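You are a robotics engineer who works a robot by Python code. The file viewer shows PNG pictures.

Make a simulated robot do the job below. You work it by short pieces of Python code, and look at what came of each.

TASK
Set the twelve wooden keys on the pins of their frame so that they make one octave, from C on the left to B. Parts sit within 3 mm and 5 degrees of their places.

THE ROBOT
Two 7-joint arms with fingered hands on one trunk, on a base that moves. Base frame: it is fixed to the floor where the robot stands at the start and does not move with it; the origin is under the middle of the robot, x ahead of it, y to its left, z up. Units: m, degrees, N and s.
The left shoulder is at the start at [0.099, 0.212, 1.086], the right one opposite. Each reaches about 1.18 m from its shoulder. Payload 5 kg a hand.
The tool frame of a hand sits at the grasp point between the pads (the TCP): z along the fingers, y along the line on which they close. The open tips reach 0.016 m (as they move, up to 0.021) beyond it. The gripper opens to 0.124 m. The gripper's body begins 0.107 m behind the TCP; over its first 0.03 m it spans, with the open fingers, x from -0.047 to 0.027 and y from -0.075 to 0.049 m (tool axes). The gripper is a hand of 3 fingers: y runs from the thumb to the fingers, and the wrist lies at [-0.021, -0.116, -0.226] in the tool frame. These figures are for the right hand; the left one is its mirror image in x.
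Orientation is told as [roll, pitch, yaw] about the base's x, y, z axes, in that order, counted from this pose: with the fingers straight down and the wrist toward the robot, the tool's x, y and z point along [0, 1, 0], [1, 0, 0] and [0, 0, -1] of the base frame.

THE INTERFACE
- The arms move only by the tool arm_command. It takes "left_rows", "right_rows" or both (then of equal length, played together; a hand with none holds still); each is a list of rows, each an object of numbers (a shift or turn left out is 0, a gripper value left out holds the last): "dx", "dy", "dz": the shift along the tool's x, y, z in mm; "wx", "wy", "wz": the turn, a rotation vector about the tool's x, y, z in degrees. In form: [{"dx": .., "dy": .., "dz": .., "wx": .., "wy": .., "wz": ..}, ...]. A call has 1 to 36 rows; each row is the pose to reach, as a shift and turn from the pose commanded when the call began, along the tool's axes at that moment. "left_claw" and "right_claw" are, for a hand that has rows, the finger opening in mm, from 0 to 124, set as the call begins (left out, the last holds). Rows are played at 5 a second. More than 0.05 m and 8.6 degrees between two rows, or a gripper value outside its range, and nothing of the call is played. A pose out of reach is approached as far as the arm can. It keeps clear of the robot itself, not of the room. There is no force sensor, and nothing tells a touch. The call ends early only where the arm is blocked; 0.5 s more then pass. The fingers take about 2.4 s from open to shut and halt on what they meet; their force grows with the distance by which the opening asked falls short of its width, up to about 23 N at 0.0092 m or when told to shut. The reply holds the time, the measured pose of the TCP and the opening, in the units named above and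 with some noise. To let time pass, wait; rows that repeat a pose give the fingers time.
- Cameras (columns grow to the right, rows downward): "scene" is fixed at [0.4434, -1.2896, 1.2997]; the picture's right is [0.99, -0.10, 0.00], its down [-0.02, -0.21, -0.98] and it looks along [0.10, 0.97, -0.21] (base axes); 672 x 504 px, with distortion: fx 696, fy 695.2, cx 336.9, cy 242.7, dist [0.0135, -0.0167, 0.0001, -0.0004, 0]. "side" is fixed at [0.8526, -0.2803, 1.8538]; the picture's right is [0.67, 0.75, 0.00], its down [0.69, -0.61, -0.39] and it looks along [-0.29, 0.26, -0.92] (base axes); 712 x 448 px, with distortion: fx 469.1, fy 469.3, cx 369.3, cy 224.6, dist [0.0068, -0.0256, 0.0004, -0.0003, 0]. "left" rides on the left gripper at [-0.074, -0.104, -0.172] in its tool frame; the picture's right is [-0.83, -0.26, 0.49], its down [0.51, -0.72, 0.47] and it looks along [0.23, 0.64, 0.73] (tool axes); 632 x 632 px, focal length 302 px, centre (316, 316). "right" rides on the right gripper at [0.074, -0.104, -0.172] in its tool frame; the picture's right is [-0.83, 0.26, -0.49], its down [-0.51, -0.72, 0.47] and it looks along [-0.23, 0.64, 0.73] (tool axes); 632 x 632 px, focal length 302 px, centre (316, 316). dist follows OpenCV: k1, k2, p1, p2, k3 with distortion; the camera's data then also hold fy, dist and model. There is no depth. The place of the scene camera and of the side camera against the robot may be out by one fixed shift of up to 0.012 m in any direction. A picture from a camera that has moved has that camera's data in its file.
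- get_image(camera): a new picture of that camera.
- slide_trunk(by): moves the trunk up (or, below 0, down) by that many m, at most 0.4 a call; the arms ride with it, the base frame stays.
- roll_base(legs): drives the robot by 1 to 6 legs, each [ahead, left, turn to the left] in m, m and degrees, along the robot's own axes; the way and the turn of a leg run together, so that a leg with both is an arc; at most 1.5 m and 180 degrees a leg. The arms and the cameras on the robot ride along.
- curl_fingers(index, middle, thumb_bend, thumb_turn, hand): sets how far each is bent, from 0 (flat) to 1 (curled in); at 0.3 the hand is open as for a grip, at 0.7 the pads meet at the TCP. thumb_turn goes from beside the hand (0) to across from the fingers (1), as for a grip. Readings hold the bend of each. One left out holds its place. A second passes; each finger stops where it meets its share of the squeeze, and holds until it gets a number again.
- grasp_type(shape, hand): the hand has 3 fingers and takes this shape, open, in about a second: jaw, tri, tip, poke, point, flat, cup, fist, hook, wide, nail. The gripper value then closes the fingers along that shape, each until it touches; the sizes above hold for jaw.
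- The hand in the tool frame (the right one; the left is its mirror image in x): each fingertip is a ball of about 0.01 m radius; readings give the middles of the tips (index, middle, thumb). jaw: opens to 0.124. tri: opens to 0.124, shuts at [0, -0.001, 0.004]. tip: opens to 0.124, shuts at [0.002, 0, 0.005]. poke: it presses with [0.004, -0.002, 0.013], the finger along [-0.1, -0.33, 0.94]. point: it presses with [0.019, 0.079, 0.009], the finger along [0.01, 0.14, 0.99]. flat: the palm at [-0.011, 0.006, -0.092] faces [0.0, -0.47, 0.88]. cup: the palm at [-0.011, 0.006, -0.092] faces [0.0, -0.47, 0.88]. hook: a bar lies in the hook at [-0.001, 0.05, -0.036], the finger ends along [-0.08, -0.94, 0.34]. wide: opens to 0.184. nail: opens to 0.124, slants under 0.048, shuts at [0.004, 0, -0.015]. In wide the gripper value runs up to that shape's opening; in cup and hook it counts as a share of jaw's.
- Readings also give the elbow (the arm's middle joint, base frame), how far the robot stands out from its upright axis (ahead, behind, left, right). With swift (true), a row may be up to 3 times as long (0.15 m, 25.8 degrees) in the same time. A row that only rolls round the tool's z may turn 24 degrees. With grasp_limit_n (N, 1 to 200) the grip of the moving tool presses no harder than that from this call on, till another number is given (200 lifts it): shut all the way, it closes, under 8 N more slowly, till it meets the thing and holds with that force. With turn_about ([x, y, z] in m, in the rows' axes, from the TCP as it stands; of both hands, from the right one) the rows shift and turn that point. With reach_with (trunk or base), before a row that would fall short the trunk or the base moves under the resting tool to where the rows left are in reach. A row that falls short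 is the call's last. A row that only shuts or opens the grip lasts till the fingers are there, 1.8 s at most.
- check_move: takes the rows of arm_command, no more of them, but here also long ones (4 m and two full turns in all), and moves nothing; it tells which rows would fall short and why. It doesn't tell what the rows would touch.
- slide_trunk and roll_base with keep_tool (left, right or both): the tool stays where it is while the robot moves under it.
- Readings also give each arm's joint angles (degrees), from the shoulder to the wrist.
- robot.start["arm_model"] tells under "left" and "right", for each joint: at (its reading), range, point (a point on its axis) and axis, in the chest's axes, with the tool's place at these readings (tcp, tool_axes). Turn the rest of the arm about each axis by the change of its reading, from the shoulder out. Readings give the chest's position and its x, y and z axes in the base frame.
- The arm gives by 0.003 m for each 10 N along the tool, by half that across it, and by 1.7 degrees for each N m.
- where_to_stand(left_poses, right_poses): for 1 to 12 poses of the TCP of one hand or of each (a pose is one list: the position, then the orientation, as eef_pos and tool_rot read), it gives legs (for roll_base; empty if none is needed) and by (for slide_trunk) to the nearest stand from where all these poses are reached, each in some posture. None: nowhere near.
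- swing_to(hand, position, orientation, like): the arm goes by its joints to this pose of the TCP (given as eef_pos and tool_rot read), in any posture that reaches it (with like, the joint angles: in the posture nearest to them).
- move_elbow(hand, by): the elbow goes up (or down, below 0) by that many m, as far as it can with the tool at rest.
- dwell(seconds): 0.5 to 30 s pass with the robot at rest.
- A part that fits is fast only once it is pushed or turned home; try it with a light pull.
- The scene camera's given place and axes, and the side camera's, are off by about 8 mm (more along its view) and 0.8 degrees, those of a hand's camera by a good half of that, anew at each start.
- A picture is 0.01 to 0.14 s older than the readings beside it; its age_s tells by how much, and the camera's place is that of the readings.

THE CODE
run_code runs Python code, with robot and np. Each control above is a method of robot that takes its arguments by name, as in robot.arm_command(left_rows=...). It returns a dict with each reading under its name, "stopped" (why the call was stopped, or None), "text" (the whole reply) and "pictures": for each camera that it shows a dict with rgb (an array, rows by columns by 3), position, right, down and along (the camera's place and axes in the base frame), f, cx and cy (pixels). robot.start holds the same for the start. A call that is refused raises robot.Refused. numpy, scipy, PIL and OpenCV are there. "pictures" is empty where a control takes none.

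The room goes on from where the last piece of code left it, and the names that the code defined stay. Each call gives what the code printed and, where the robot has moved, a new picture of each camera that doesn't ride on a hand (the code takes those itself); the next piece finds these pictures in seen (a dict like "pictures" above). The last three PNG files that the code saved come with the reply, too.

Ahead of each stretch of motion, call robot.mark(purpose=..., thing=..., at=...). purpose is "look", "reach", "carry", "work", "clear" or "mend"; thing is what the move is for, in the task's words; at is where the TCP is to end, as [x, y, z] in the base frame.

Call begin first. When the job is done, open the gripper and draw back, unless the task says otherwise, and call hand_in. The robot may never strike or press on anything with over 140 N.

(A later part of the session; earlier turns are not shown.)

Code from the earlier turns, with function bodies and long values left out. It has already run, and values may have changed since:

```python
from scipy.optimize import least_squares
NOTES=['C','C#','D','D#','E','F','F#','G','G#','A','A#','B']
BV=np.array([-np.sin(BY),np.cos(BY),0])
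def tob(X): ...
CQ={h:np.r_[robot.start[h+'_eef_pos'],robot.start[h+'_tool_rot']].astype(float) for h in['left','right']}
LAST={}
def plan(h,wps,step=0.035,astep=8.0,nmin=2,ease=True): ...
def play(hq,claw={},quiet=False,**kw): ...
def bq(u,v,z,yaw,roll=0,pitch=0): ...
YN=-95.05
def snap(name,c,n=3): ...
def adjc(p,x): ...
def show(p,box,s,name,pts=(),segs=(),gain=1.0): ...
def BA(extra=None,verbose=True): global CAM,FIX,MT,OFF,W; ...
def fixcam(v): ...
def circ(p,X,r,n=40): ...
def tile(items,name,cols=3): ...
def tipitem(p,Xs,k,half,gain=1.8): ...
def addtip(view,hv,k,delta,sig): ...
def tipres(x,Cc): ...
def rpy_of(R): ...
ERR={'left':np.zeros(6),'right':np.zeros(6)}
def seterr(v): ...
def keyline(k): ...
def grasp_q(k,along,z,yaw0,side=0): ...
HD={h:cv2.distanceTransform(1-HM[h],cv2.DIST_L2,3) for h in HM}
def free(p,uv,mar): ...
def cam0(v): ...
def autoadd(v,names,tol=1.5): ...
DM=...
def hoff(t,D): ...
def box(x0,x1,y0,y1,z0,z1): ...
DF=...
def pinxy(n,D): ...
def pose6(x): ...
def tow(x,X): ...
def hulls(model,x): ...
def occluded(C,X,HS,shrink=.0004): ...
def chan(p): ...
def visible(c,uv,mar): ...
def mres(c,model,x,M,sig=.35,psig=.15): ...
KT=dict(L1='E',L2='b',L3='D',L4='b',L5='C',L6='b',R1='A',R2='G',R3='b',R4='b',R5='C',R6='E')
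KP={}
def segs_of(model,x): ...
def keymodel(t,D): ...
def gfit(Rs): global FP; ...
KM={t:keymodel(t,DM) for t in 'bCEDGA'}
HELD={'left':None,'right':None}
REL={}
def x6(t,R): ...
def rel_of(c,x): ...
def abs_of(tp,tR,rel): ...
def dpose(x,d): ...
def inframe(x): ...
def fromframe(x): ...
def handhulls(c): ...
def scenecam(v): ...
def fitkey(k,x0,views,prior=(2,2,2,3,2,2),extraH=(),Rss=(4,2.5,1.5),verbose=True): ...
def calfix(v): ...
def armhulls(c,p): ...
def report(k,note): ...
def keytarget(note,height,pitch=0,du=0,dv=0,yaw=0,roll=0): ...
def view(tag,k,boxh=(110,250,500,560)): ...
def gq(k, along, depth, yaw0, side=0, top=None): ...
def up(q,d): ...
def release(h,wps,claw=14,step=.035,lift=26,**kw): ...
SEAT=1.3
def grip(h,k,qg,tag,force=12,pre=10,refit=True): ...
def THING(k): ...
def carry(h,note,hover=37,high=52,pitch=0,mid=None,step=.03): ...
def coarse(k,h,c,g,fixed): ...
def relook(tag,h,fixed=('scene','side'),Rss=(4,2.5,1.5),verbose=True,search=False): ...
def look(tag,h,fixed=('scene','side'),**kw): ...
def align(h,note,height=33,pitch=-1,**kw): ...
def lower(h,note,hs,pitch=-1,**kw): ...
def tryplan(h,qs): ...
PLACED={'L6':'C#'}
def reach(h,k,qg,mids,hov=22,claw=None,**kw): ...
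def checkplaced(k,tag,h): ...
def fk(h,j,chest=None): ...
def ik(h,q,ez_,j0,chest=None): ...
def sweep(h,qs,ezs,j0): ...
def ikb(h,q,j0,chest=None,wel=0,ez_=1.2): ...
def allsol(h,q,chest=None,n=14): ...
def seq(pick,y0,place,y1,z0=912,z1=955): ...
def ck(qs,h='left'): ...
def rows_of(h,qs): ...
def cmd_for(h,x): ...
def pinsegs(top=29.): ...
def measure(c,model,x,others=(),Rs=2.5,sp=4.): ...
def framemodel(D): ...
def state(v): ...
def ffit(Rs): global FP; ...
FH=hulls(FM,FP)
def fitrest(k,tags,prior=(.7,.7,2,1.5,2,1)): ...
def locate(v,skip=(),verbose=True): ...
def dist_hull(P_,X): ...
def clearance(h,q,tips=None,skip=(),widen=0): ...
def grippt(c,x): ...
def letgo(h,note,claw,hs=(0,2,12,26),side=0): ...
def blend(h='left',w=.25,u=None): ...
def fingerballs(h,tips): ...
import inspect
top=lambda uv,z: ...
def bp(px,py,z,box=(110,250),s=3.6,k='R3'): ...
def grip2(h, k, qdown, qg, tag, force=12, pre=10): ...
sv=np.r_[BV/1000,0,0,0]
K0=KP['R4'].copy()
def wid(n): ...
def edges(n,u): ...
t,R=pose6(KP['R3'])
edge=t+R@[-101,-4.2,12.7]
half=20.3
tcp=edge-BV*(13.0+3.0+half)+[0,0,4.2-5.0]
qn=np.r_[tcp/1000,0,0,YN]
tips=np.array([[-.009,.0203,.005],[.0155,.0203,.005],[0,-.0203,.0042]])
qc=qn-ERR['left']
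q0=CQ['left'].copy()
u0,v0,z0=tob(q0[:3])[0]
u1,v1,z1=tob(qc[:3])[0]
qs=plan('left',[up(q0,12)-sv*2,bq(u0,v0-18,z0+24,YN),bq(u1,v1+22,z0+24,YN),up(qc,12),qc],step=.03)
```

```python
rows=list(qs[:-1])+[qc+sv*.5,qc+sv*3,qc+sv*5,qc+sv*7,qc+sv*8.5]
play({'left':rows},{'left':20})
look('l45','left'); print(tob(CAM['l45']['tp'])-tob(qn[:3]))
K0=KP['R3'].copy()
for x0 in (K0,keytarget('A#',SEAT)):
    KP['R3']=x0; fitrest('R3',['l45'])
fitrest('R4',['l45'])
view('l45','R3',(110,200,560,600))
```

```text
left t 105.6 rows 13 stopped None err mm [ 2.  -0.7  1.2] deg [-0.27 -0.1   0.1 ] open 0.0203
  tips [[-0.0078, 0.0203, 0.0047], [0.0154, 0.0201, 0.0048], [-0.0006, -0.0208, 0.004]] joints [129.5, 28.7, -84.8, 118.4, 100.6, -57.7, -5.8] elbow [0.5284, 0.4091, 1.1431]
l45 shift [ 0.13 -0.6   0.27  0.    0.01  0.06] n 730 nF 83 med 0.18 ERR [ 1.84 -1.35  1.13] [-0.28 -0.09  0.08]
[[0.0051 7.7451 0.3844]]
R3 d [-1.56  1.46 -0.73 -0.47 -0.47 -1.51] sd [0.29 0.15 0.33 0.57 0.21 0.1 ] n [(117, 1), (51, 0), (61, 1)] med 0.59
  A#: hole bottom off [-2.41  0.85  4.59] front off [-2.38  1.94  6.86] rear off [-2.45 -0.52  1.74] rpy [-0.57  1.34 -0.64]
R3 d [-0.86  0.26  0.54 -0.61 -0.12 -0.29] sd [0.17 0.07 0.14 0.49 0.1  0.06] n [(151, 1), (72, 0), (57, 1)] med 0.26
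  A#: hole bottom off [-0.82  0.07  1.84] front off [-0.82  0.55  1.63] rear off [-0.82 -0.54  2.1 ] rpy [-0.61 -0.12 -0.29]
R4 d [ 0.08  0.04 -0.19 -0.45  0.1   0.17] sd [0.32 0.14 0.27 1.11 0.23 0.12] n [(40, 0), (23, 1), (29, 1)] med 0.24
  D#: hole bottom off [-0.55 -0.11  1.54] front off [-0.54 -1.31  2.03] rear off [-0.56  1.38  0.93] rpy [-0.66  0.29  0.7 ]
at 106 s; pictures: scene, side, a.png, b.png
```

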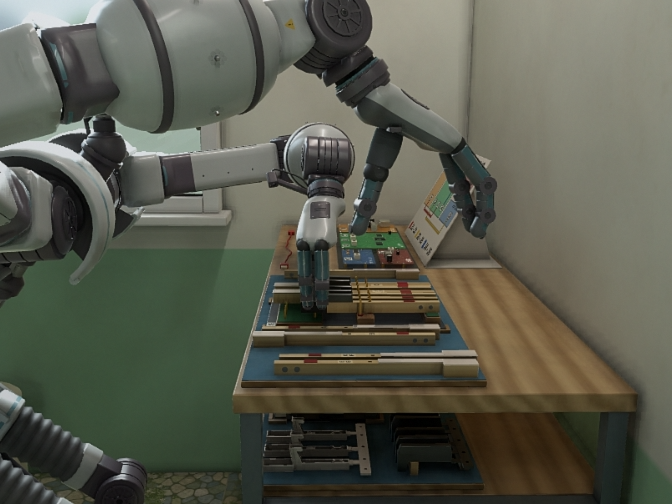

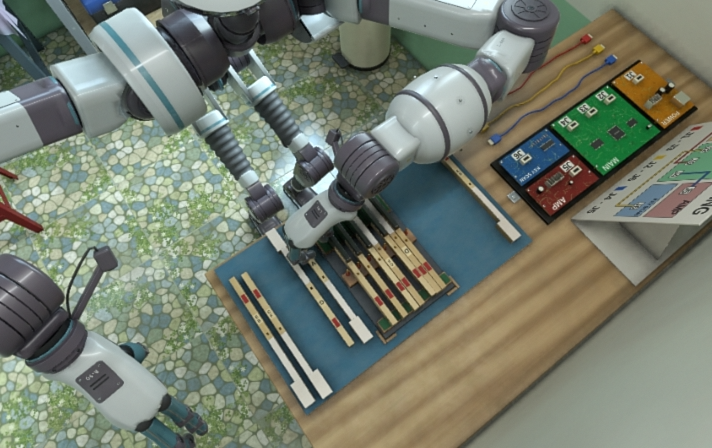

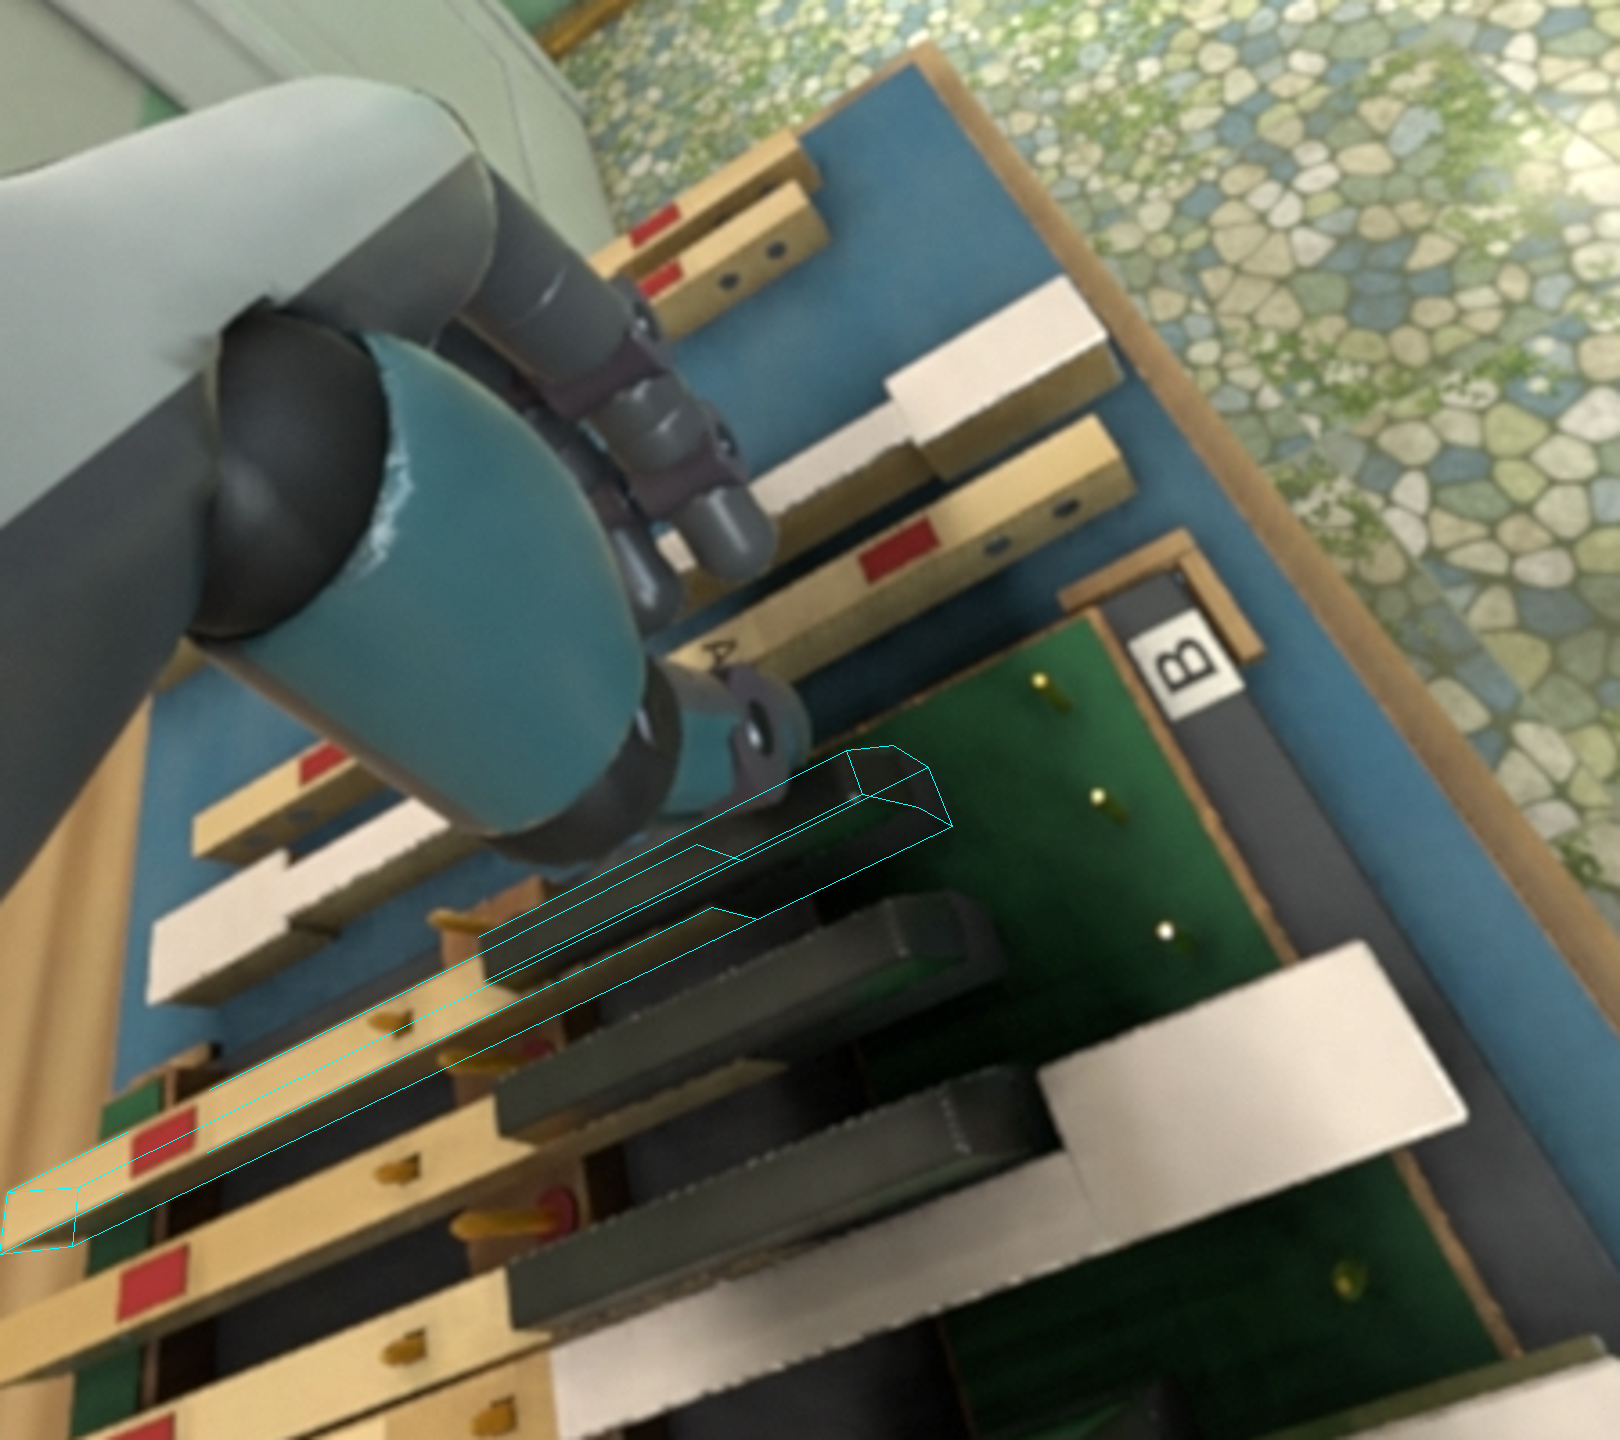

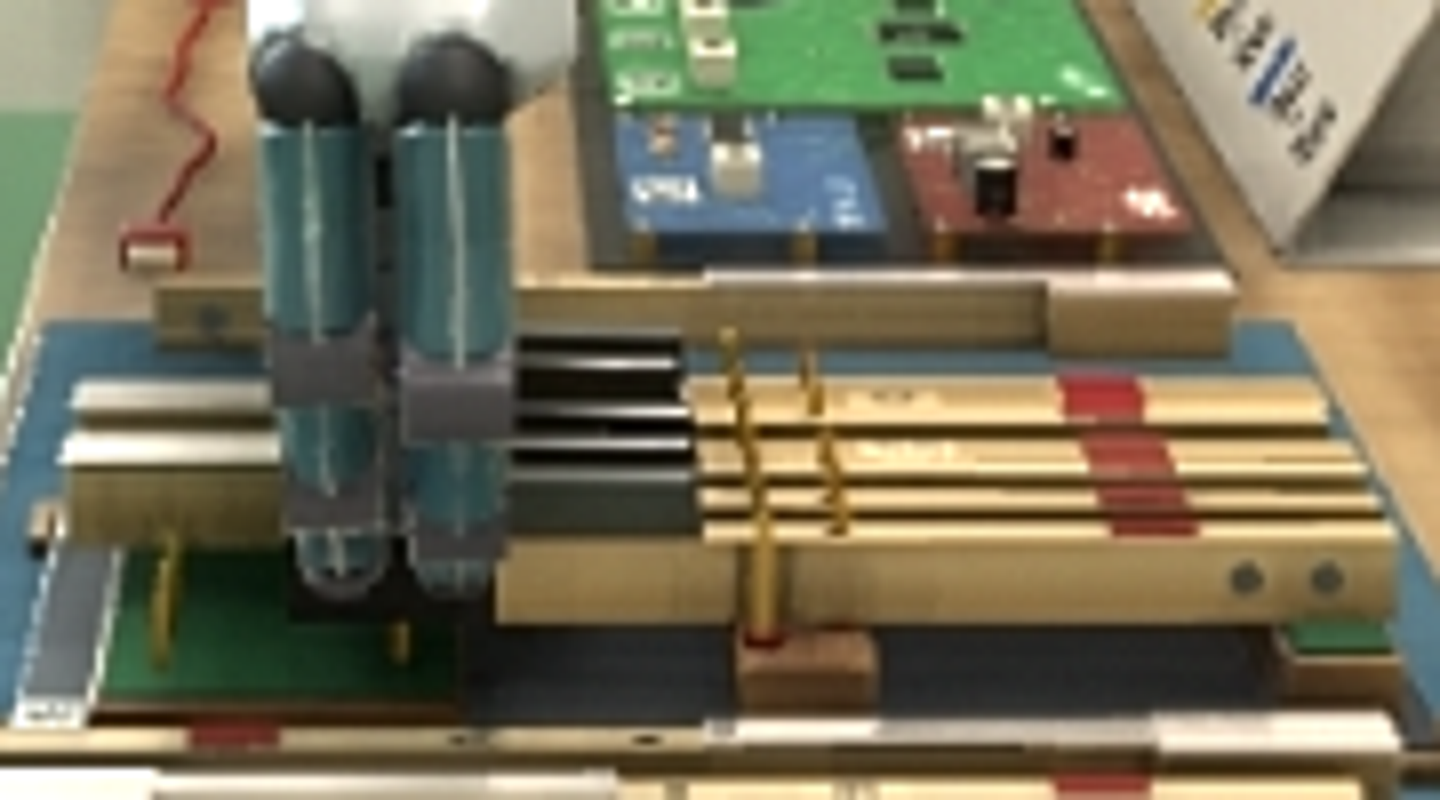

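```python
qg=gq('R2',64,3.4,YN,2.5); print(tob(qg[:3]))
blend(w=0,u=40)
q0=CQ['left'].copy(); u0,v0,z0=tob(q0[:3])[0]
reach('left','R2',qg,[bq(u0+6,v0-12,z0+2,YN),bq(u0+70,-146,z0-4,YN)],hov=21,claw=16.5,step=.03)
look('l46','left')
for k in ('R1','R2'): KP[k]=fitkey(k,KP[k],[CAM['l46']],prior=(1,1.5,.15,.5,.1,2))
view('l46','R2',(110,230,560,600))
for k in ('R1','R2'): print(k,tob(KP[k][:3]/1000).round(1),KP[k][3:].round(2))
```

```text
[[  41.5463 -155.9405  912.6732]]
left t 107.4 rows 7 stopped None err mm [ 2.8 -1.1  0.4] deg [-0.07  0.   -0.11] open 0.0173
  tips [[-0.0086, 0.0181, 0.0048], [0.0156, 0.0178, 0.0049], [0.0005, -0.0195, 0.0029]] joints [128.2, 17.9, -87.8, 96.0, 105.3, -57.7, -20.0] elbow [0.5597, 0.3276, 1.1347]
l46 shift [-0.21  1.82  0.63  0.    0.01  0.08] n 803 nF 76 med 0.15 ERR [ 2.17 -0.07  1.2 ] [-0.08 -0.03 -0.1 ]
R1 d [-0.28  2.81 -7.34 -0.79  2.68  1.05] sd [0.24 0.28 0.76 0.37 0.3  0.12] n [(300, 1)] med 0.2
R2 d [-0.16 -0.56 -1.14  0.8   0.27 -0.15] sd [0.17 0.21 0.41 0.35 0.2  0.11] n [(248, 1)] med 0.37
R1 [[ -27.2 -123.6  904.2]] [ -0.76   2.69 176.57]
R2 [[ -22.6 -154.2  910.4]] [ 0.8   0.27 -4.98]
at 107 s; pictures: scene, side, a.png, b.png
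```

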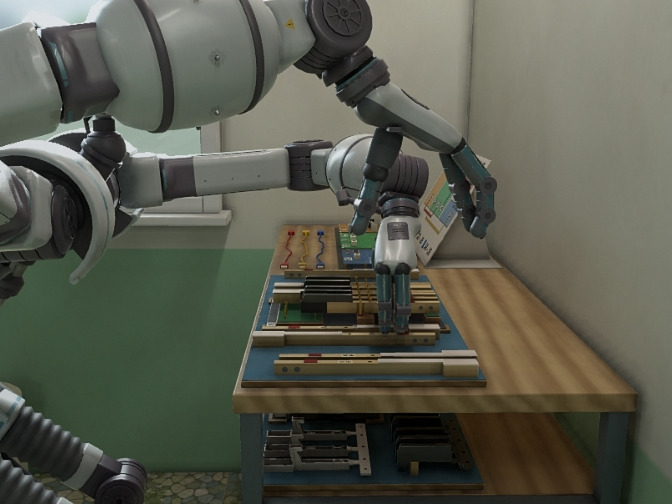

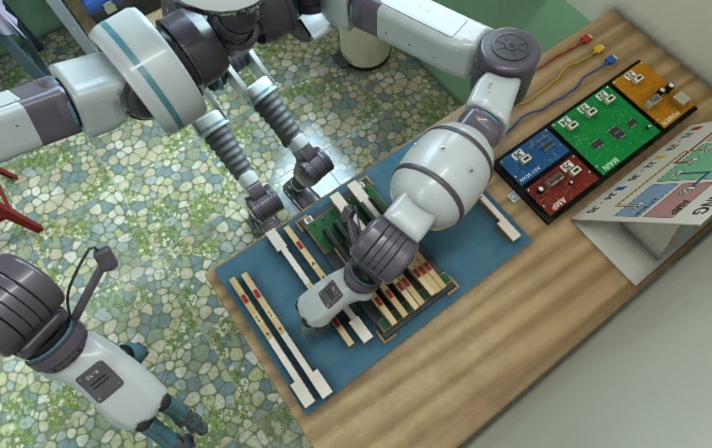

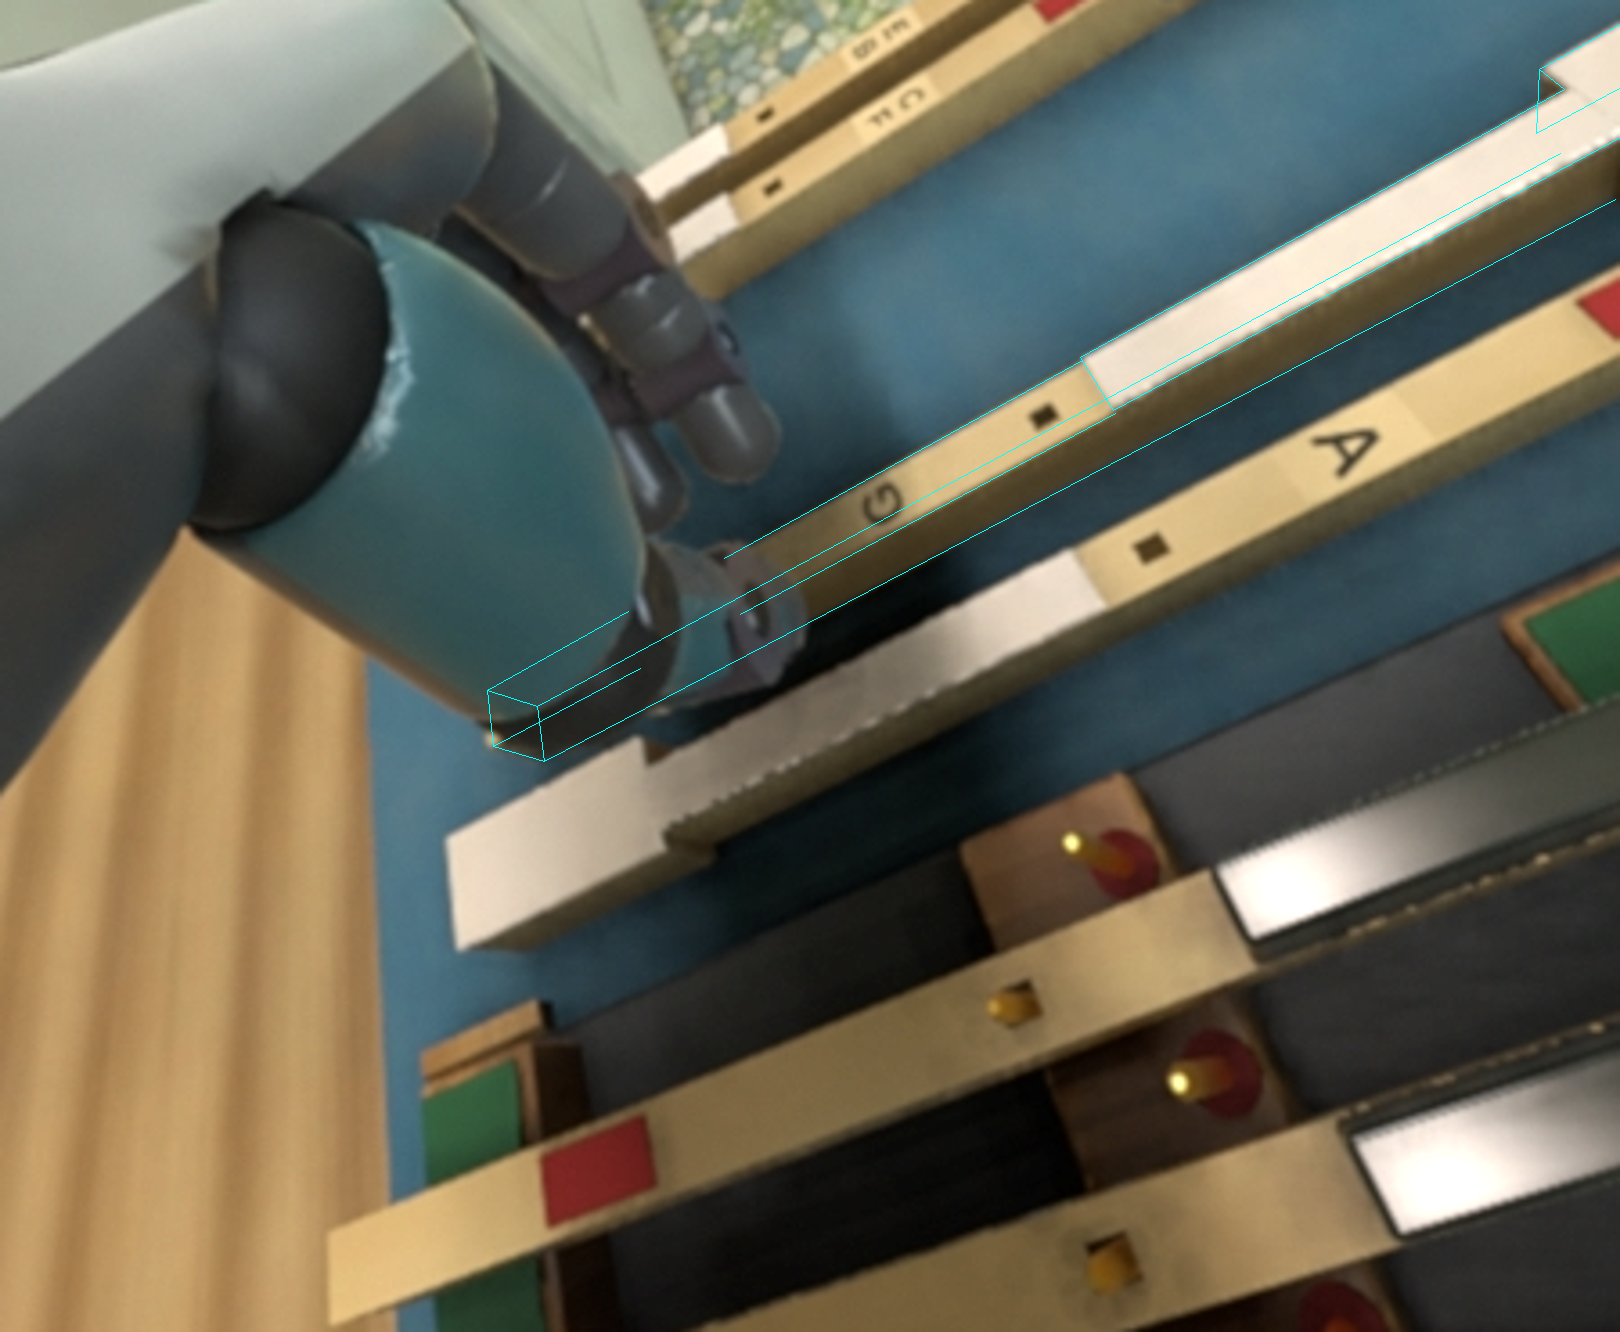

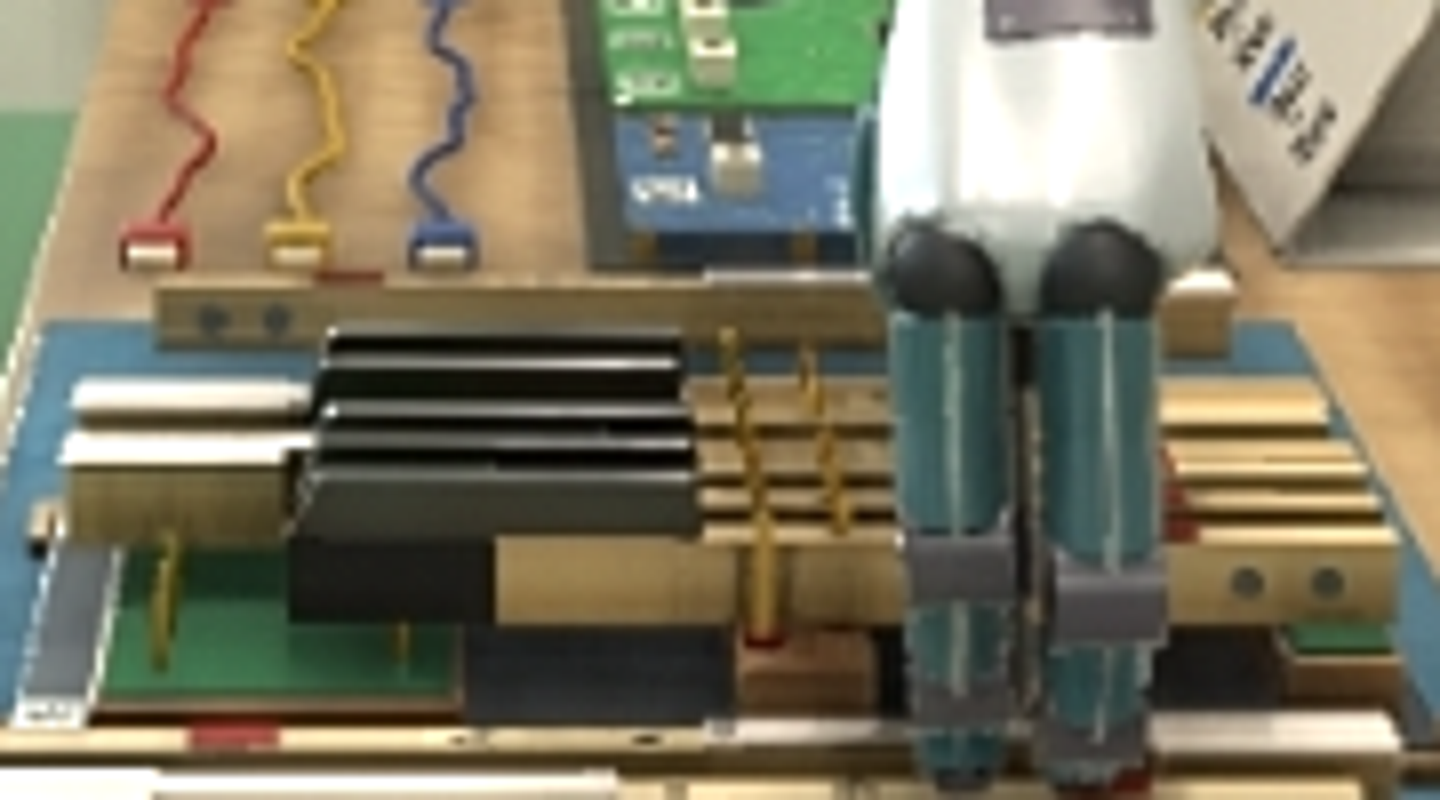

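```python
KP['R1']=np.array([585.73,-171.31,911.57,0,0,175.54]); KP['R2']=np.array([587.87,-204.56,911.57,0,0,-4.84])
def fitflat(k,views,free=(0,1,5),Rss=(4,2.5,1.5)):
    md=KM[KT[k]]; x0=KP[k]; oth=sum([hulls(KM[KT[j]],KP[j]) for j in KT if j!=k],[])+FH; d=np.zeros(len(free))
    def full(d): D=np.zeros(6); D[list(free)]=d; return D
    for Rs in Rss:
        MS=[measure(c,md,dpose(x0,full(d)),oth,Rs if c['cam'] in HD else max(1.2,Rs/2),sp=4) for c in views]
        f=lambda d: np.concatenate([mres(c,md,dpose(x0,full(d)),M) for c,M in zip(views,MS)]+[d/2])
        s=least_squares(f,d,loss='cauchy'); d=s.x
    print(k,'flat d',d.round(2),'n',[len(M[0]) for M in MS],'med',np.median(np.abs(s.fun)).round(2)); return dpose(x0,full(d))
for k in ('R1','R2'):
    for tg in ('l38','l39','l45','l46'): x=fitflat(k,[CAM[tg]])
show(CAM['l46'],(150,230,632,560),3.2,'a.png',segs=segs_of(KM['A'],KP['R1'])+segs_of(KM['G'],KP['R2'])+segs_of(KM['b'],KP['R3']),gain=1.4)
```

```text
R1 flat d [-0.11  0.23  0.06] n [320] med 0.37
R1 flat d [-0.17  0.24  0.11] n [337] med 0.39
R1 flat d [0.06 0.08 0.  ] n [133] med 0.32
R1 flat d [ 0.12 -0.04 -0.04] n [301] med 0.57
R2 flat d [ 0.34 -0.1  -0.01] n [296] med 0.32
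R2 flat d [ 0.44 -0.03 -0.01] n [296] med 0.25
R2 flat d [ 0.09  0.11 -0.01] n [102] med 0.3
R2 flat d [-0.13  0.03 -0.02] n [247] med 0.49
at 107 s; pictures: a.png
```

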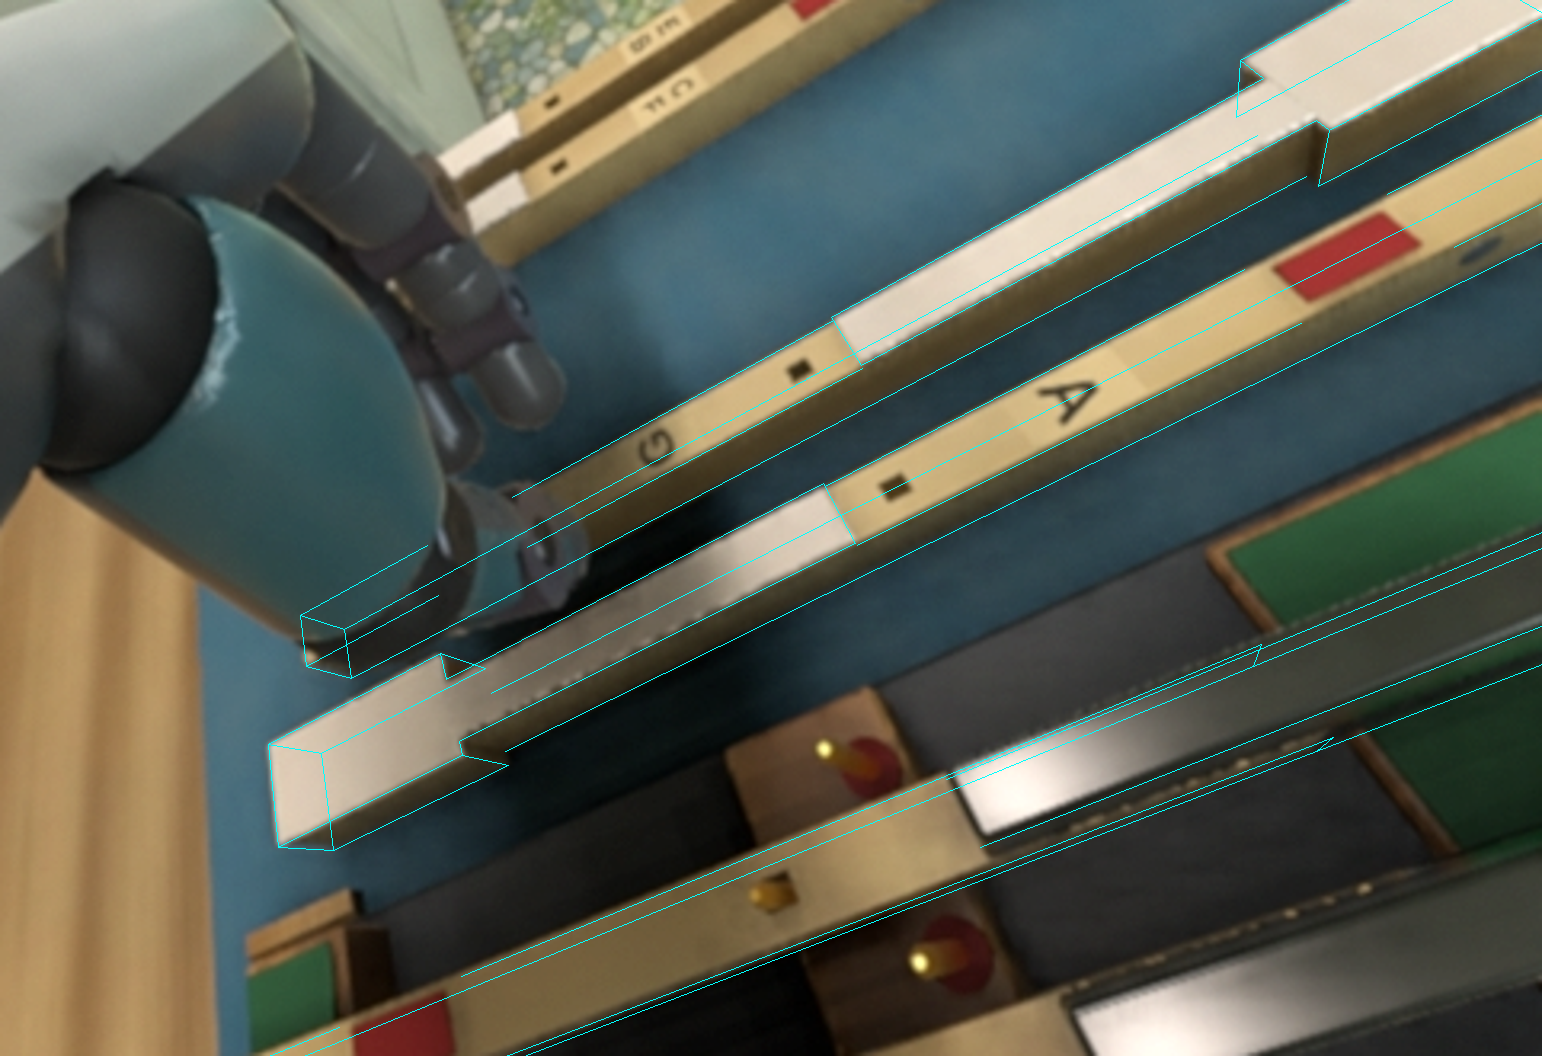

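```python
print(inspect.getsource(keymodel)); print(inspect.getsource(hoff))
for k in ('R1','R2'):
    vs=[CAM[t] for t in ('l38','l39','l46','l33')]
    oth=sum([hulls(KM[KT[j]],KP[j]) for j in KT if j!=k],[])+FH
    def mdl(p): D=dict(DM); D['wG']+=p[3]; D['oG']+=p[4]; D['hw']+=p[5]; return keymodel(KT[k],D)
    def xx(p): return dpose(KP[k],np.array([p[0],p[1],0,0,0,p[2]]))
    p=np.zeros(6)
    for Rs in (2.5,1.5):
        MS=[measure(c,mdl(p),xx(p),oth,Rs,sp=4) for c in vs]
        s=least_squares(lambda p: np.concatenate([mres(c,md,xx(p),M) for md in [mdl(p)] for c,M in zip(vs,MS)]+[p/2]),p,loss='cauchy'); p=s.x
    print(k,p.round(2),np.median(np.abs(s.fun)).round(2))
```

```text
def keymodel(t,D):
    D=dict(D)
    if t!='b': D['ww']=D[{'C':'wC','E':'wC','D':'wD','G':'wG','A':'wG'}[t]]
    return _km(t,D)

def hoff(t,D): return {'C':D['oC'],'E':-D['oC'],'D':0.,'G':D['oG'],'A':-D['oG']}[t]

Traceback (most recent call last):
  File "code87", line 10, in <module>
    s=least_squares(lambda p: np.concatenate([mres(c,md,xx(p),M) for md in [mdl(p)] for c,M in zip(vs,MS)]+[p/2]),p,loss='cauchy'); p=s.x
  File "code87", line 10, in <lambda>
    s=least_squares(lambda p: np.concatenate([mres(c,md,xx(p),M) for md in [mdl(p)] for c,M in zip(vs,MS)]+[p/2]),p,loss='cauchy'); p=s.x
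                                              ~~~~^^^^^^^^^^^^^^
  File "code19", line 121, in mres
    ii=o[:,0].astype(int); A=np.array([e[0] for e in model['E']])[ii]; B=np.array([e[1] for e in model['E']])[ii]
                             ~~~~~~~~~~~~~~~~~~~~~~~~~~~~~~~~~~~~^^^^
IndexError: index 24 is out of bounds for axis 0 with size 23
at 107 s; pictures: none, as the robot has not moved
```

```python
for k in ('R1','R2'):
    vs=[CAM[t] for t in ('l38','l39','l46','l33')]
    oth=sum([hulls(KM[KT[j]],KP[j]) for j in KT if j!=k],[])+FH
    def mdl(p): D=dict(DM); D['wG']+=p[3]; D['oG']+=p[4]; D['hw']+=p[5]; return keymodel(KT[k],D)
    def xx(p): return dpose(KP[k],np.array([p[0],p[1],0,0,0,p[2]]))
    p=np.zeros(6)
    for Rs in (2.5,1.5):
        MS=[measure(c,mdl(p),xx(p),oth,Rs,sp=4) for c in vs]
        s=least_squares(lambda p: np.concatenate([mres(c,md,xx(p),M) for md in [mdl(p)] for c,M in zip(vs,MS)]+[p/2]),p,loss='cauchy',bounds=(-.8,.8)); p=s.x
    print(k,p.round(2),np.median(np.abs(s.fun)).round(2))
```

```text
R1 [-0.06  0.02  0.02 -0.8  -0.05 -0.03] 0.17
R2 [ 0.1   0.01 -0.02 -0.67 -0.1  -0.12] 0.2
at 107 s; pictures: none, as the robot has not moved
```

```python
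DM['wG']=12.75
for t_ in ('G','A'): KM[t_]=keymodel(t_,DM)
c=locate('l46')
for k in ('R1','R2'): KP[k]=fitflat(k,[CAM[t] for t in ('l38','l39','l46')])
AL=64
for d in (-8,-6,-4,-2,0,1.5,3.4):
    out=[]
    for s_ in (0,1,2,3,4,5):
        cl=clearance('left',gq('R2',AL,d,YN,s_)); out.append((cl.get(('thumb','R1'),9),cl.get(('thumb','R2'),9),min(cl.get(('index','R2'),9),cl.get(('middle','R2'),9))))
    print(d,' | '.join('%4.1f %4.1f %4.1f'%o for o in out))
print(LAST['left_fingertips'])
```

```text
l46 shift [-0.21  1.81  0.64  0.    0.01  0.08] n 800 nF 76 med 0.11 ERR [ 2.17 -0.07  1.22] [-0.07 -0.03 -0.1 ]
R1 flat d [-0.1   0.03  0.01] n [319, 343, 304] med 0.17
R2 flat d [0.15 0.05 0.01] n [297, 295, 246] med 0.21
-8  0.5  5.8  4.4 |  1.1  5.0  5.3 |  1.3  4.2  9.0 |  1.8  3.4  9.0 |  2.5  2.7  9.0 |  3.4  2.1  9.0
-6 -0.9  4.7  3.4 | -0.9  3.8  4.3 | -0.2  3.0  5.2 |  0.8  2.2  9.0 |  1.8  1.4  9.0 |  2.7  0.6  9.0
-4 -2.0  3.8  2.7 | -1.2  2.9  3.6 | -0.3  2.0  4.6 |  0.7  1.1  5.6 |  1.7  0.2  9.0 |  2.6 -0.6  9.0
-2 -2.7  3.1  2.2 | -1.8  2.1  3.2 | -0.8  1.2  4.2 |  0.2  0.2  5.2 |  1.2 -0.7  9.0 |  2.1 -1.6  9.0
0 -3.0  2.7  2.1 | -2.2  1.7  3.1 | -1.4  0.7  4.1 | -0.5 -0.3  5.1 |  0.4 -1.2  9.0 |  1.3 -2.2  9.0
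1.5 -3.9  2.6  2.1 | -3.0  1.6  3.1 | -2.1  0.6  4.1 | -1.1 -0.4  5.1 | -0.2 -1.4  9.0 |  0.7 -2.4  9.0
3.4 -4.6  2.6  2.1 | -3.6  1.6  3.1 | -2.6  0.6  4.1 | -1.6 -0.4  5.1 | -0.6 -1.4  9.0 |  0.3 -2.4  9.0
[[-0.0086, 0.0181, 0.0048], [0.0156, 0.0178, 0.0049], [0.0005, -0.0195, 0.0029]]
at 107 s; pictures: none, as the robot has not moved
```

```python
robot.mark(purpose='reach',thing=THING('R2'),at=gq('R2',AL,3.6,YN,3)[:3].tolist())
E0=ERR['left'].copy(); E0[0]=.0016; E0[2]=.0006
K0=KP['R2'].copy()
rows=[gq('R2',AL,d,YN,s_)-E0 for d,s_ in ((-10,2.7),(-4,3.1),(-1,4.0),(1.8,4.9),(3.6,5.2))]
play({'left':rows})
snap('l47','left',2)['name']='l47'; c=locate('l47',skip=['R1','R2'])
x1=fitkey('R1',KP['R1'],[c],prior=(1,2,.3,4,.1,2)); x2=fitkey('R2',KP['R2'],[c],prior=(1,3,.5,6,.2,2))
print(grippt(c,K0).round(2),grippt(c,x2).round(2))
show(c,(150,230,632,560),3.2,'a.png',segs=segs_of(KM['A'],x1)+segs_of(KM['G'],x2),gain=1.4)
```

```text
left t 108.7 rows 5 stopped None err mm [ 2.  -0.9  0.6] deg [-0.17  0.27  0.13] open 0.0176
  tips [[-0.0086, 0.0181, 0.0048], [0.0156, 0.0178, 0.0049], [0.0005, -0.0195, 0.0029]] joints [127.4, 17.7, -89.4, 96.4, 104.0, -55.8, -19.3] elbow [0.5606, 0.3208, 1.1314]
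l47 shift [-0.26  0.84  0.93 -0.02  0.01  0.11] n 445 nF 73 med 0.13 ERR [1.55 0.45 1.29] [-0.12  0.15  0.2 ]
R1 d [ 0.21 -0.13  0.27 -0.52  0.02  0.06] sd [0.12 0.09 0.21 0.3  0.08 0.04] n [(302, 2)] med 0.11
R2 d [-0.21 -1.86  0.18  0.16 -0.05 -0.54] sd [0.09 0.18 0.29 0.31 0.16 0.1 ] n [(251, 1)] med 0.16
[63.9  -4.67 -2.91] [64.14 -2.21 -3.14]
at 109 s; pictures: scene, side, a.png
```

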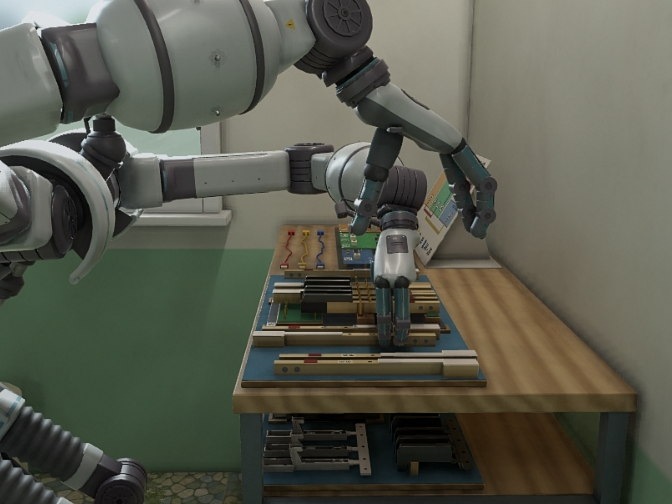

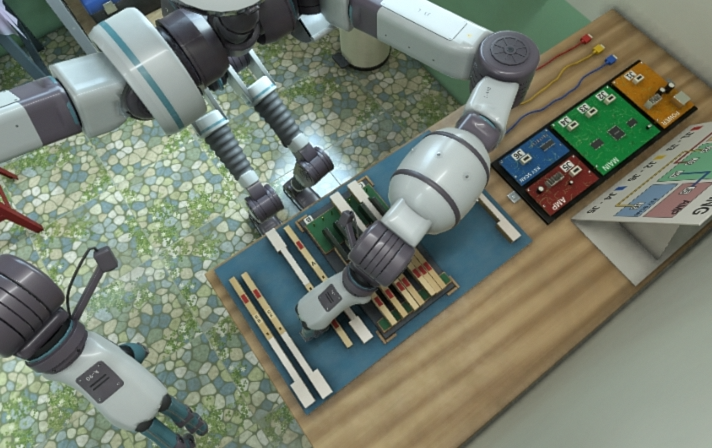

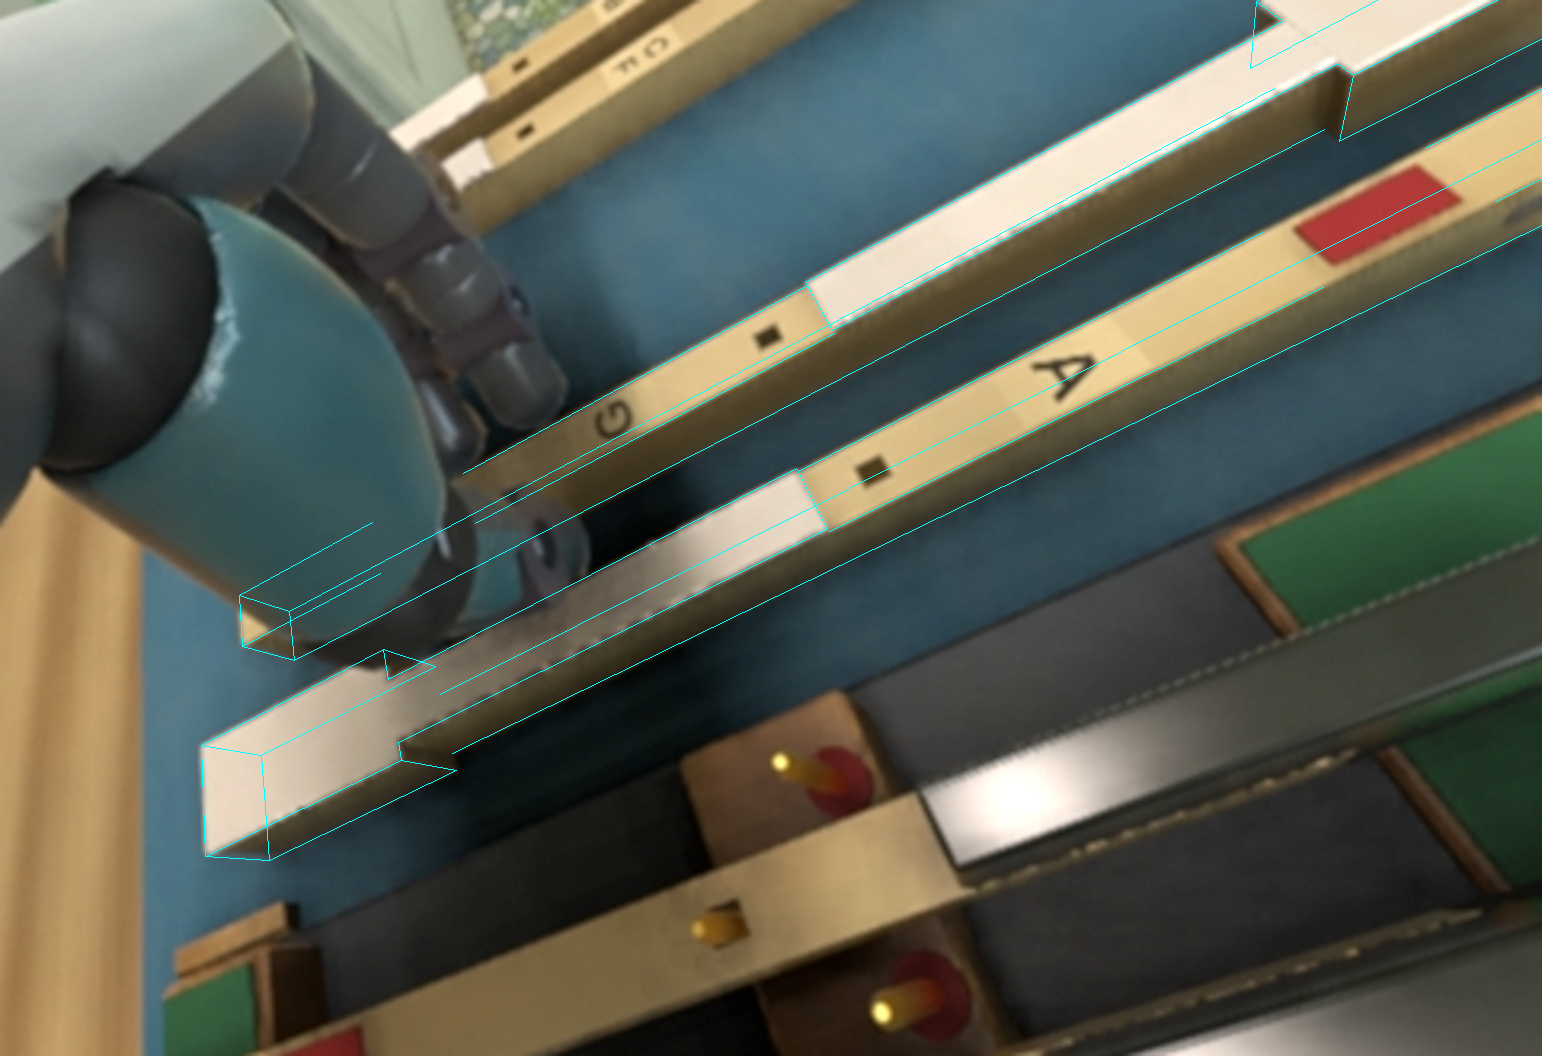

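```python
KP['R2']=x2
q0=CQ['left'].copy(); q1=up(q0,-.8)+sv*1.8
r=play({'left':[q0,(q0+q1)/2,q1]},{'left':0},grasp_limit_n=16)
snap('l48','left',2)['name']='l48'; c=locate('l48',skip=['R2'])
KP['R2']=fitkey('R2',KP['R2'],[c],prior=(1,1.5,.15,2,.1,2)); HELD['left']='R2'; REL['left']=rel_of(c,KP['R2']); gp=grippt(c,KP['R2']); print(gp.round(2))
x1=fitkey('R1',KP['R1'],[c],prior=(1,2,.3,4,.1,2))
ok=abs(gp[1])<2 and -6<gp[2]<-2 and 0.008<r['left_gripper_width']<0.015
print(ok)
if ok:
    blend(w=0,u=64)
    carry('left','G',hover=50,high=62,pitch=-.5)
    look('l49','left',search=True); report('R2','G'); view('l49','R2',(150,200,632,560))
```

```text
left t 110.0 rows 3 stopped None err mm [ 0.8 -0.9  0.1] deg [-0.17  0.17  0.13] open 0.0089
  tips [[-0.0081, 0.0113, 0.0042], [0.0159, 0.0122, 0.0045], [-0.0007, -0.0164, 0.0032]] joints [127.3, 18.0, -89.4, 96.6, 103.9, -55.8, -19.4] elbow [0.5613, 0.3268, 1.1271]
l48 shift [ 0.63  0.94  0.89 -0.02 -0.    0.02] n 618 nF 76 med 0.09 ERR [1.65 0.   0.96] [-0.14  0.1   0.14]
R2 d [ 0.07  0.93 -0.05 -0.06 -0.01 -0.09] sd [0.08 0.09 0.13 0.32 0.08 0.06] n [(252, 1)] med 0.15
[64.2  -1.68 -4.23]
R1 d [ 0.34 -0.14  0.35 -0.28 -0.06 -0.03] sd [0.08 0.1  0.25 0.32 0.09 0.04] n [(301, 2)] med 0.11
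True
left t 112.5 rows 10 stopped None err mm [ 2.8 -1.6  1.3] deg [-0.25 -0.32 -0.04] open 0.0078
  coarse [[37.2, 3.0, -1.0, 0.0], [36.7, 0.0, -1.0, 0.0]]
l49 shift [-1.04  1.01 -0.28 -0.03 -0.01  0.05] n 894 nF 43 med 0.18 ERR [ 1.54 -1.25  1.04] [-0.15 -0.26 -0.05]
R2 d [-0.02 -0.09 -0.13  0.16 -0.14  0.09] sd [0.1  0.07 0.09 0.26 0.05 0.04] n [(251, 1), (94, 0), (23, 0)] med 0.36
  moved in hand [ 0.23 -0.21 -1.36  2.12 -0.96  0.16]  hand-only [  0.93 -22.24  67.42   1.8   -1.14  -0.12]
  key in frame [  0.91 -22.32  67.28   1.96  -1.28  -0.03]
  G: hole bottom off [ 1.32  0.04 49.15] front off [ 1.35  0.12 46.12] rear off [ 1.28 -0.04 52.28] rpy [ 1.96 -1.28 -0.03]
at 112 s; pictures: scene, side, a.png, b.png
```

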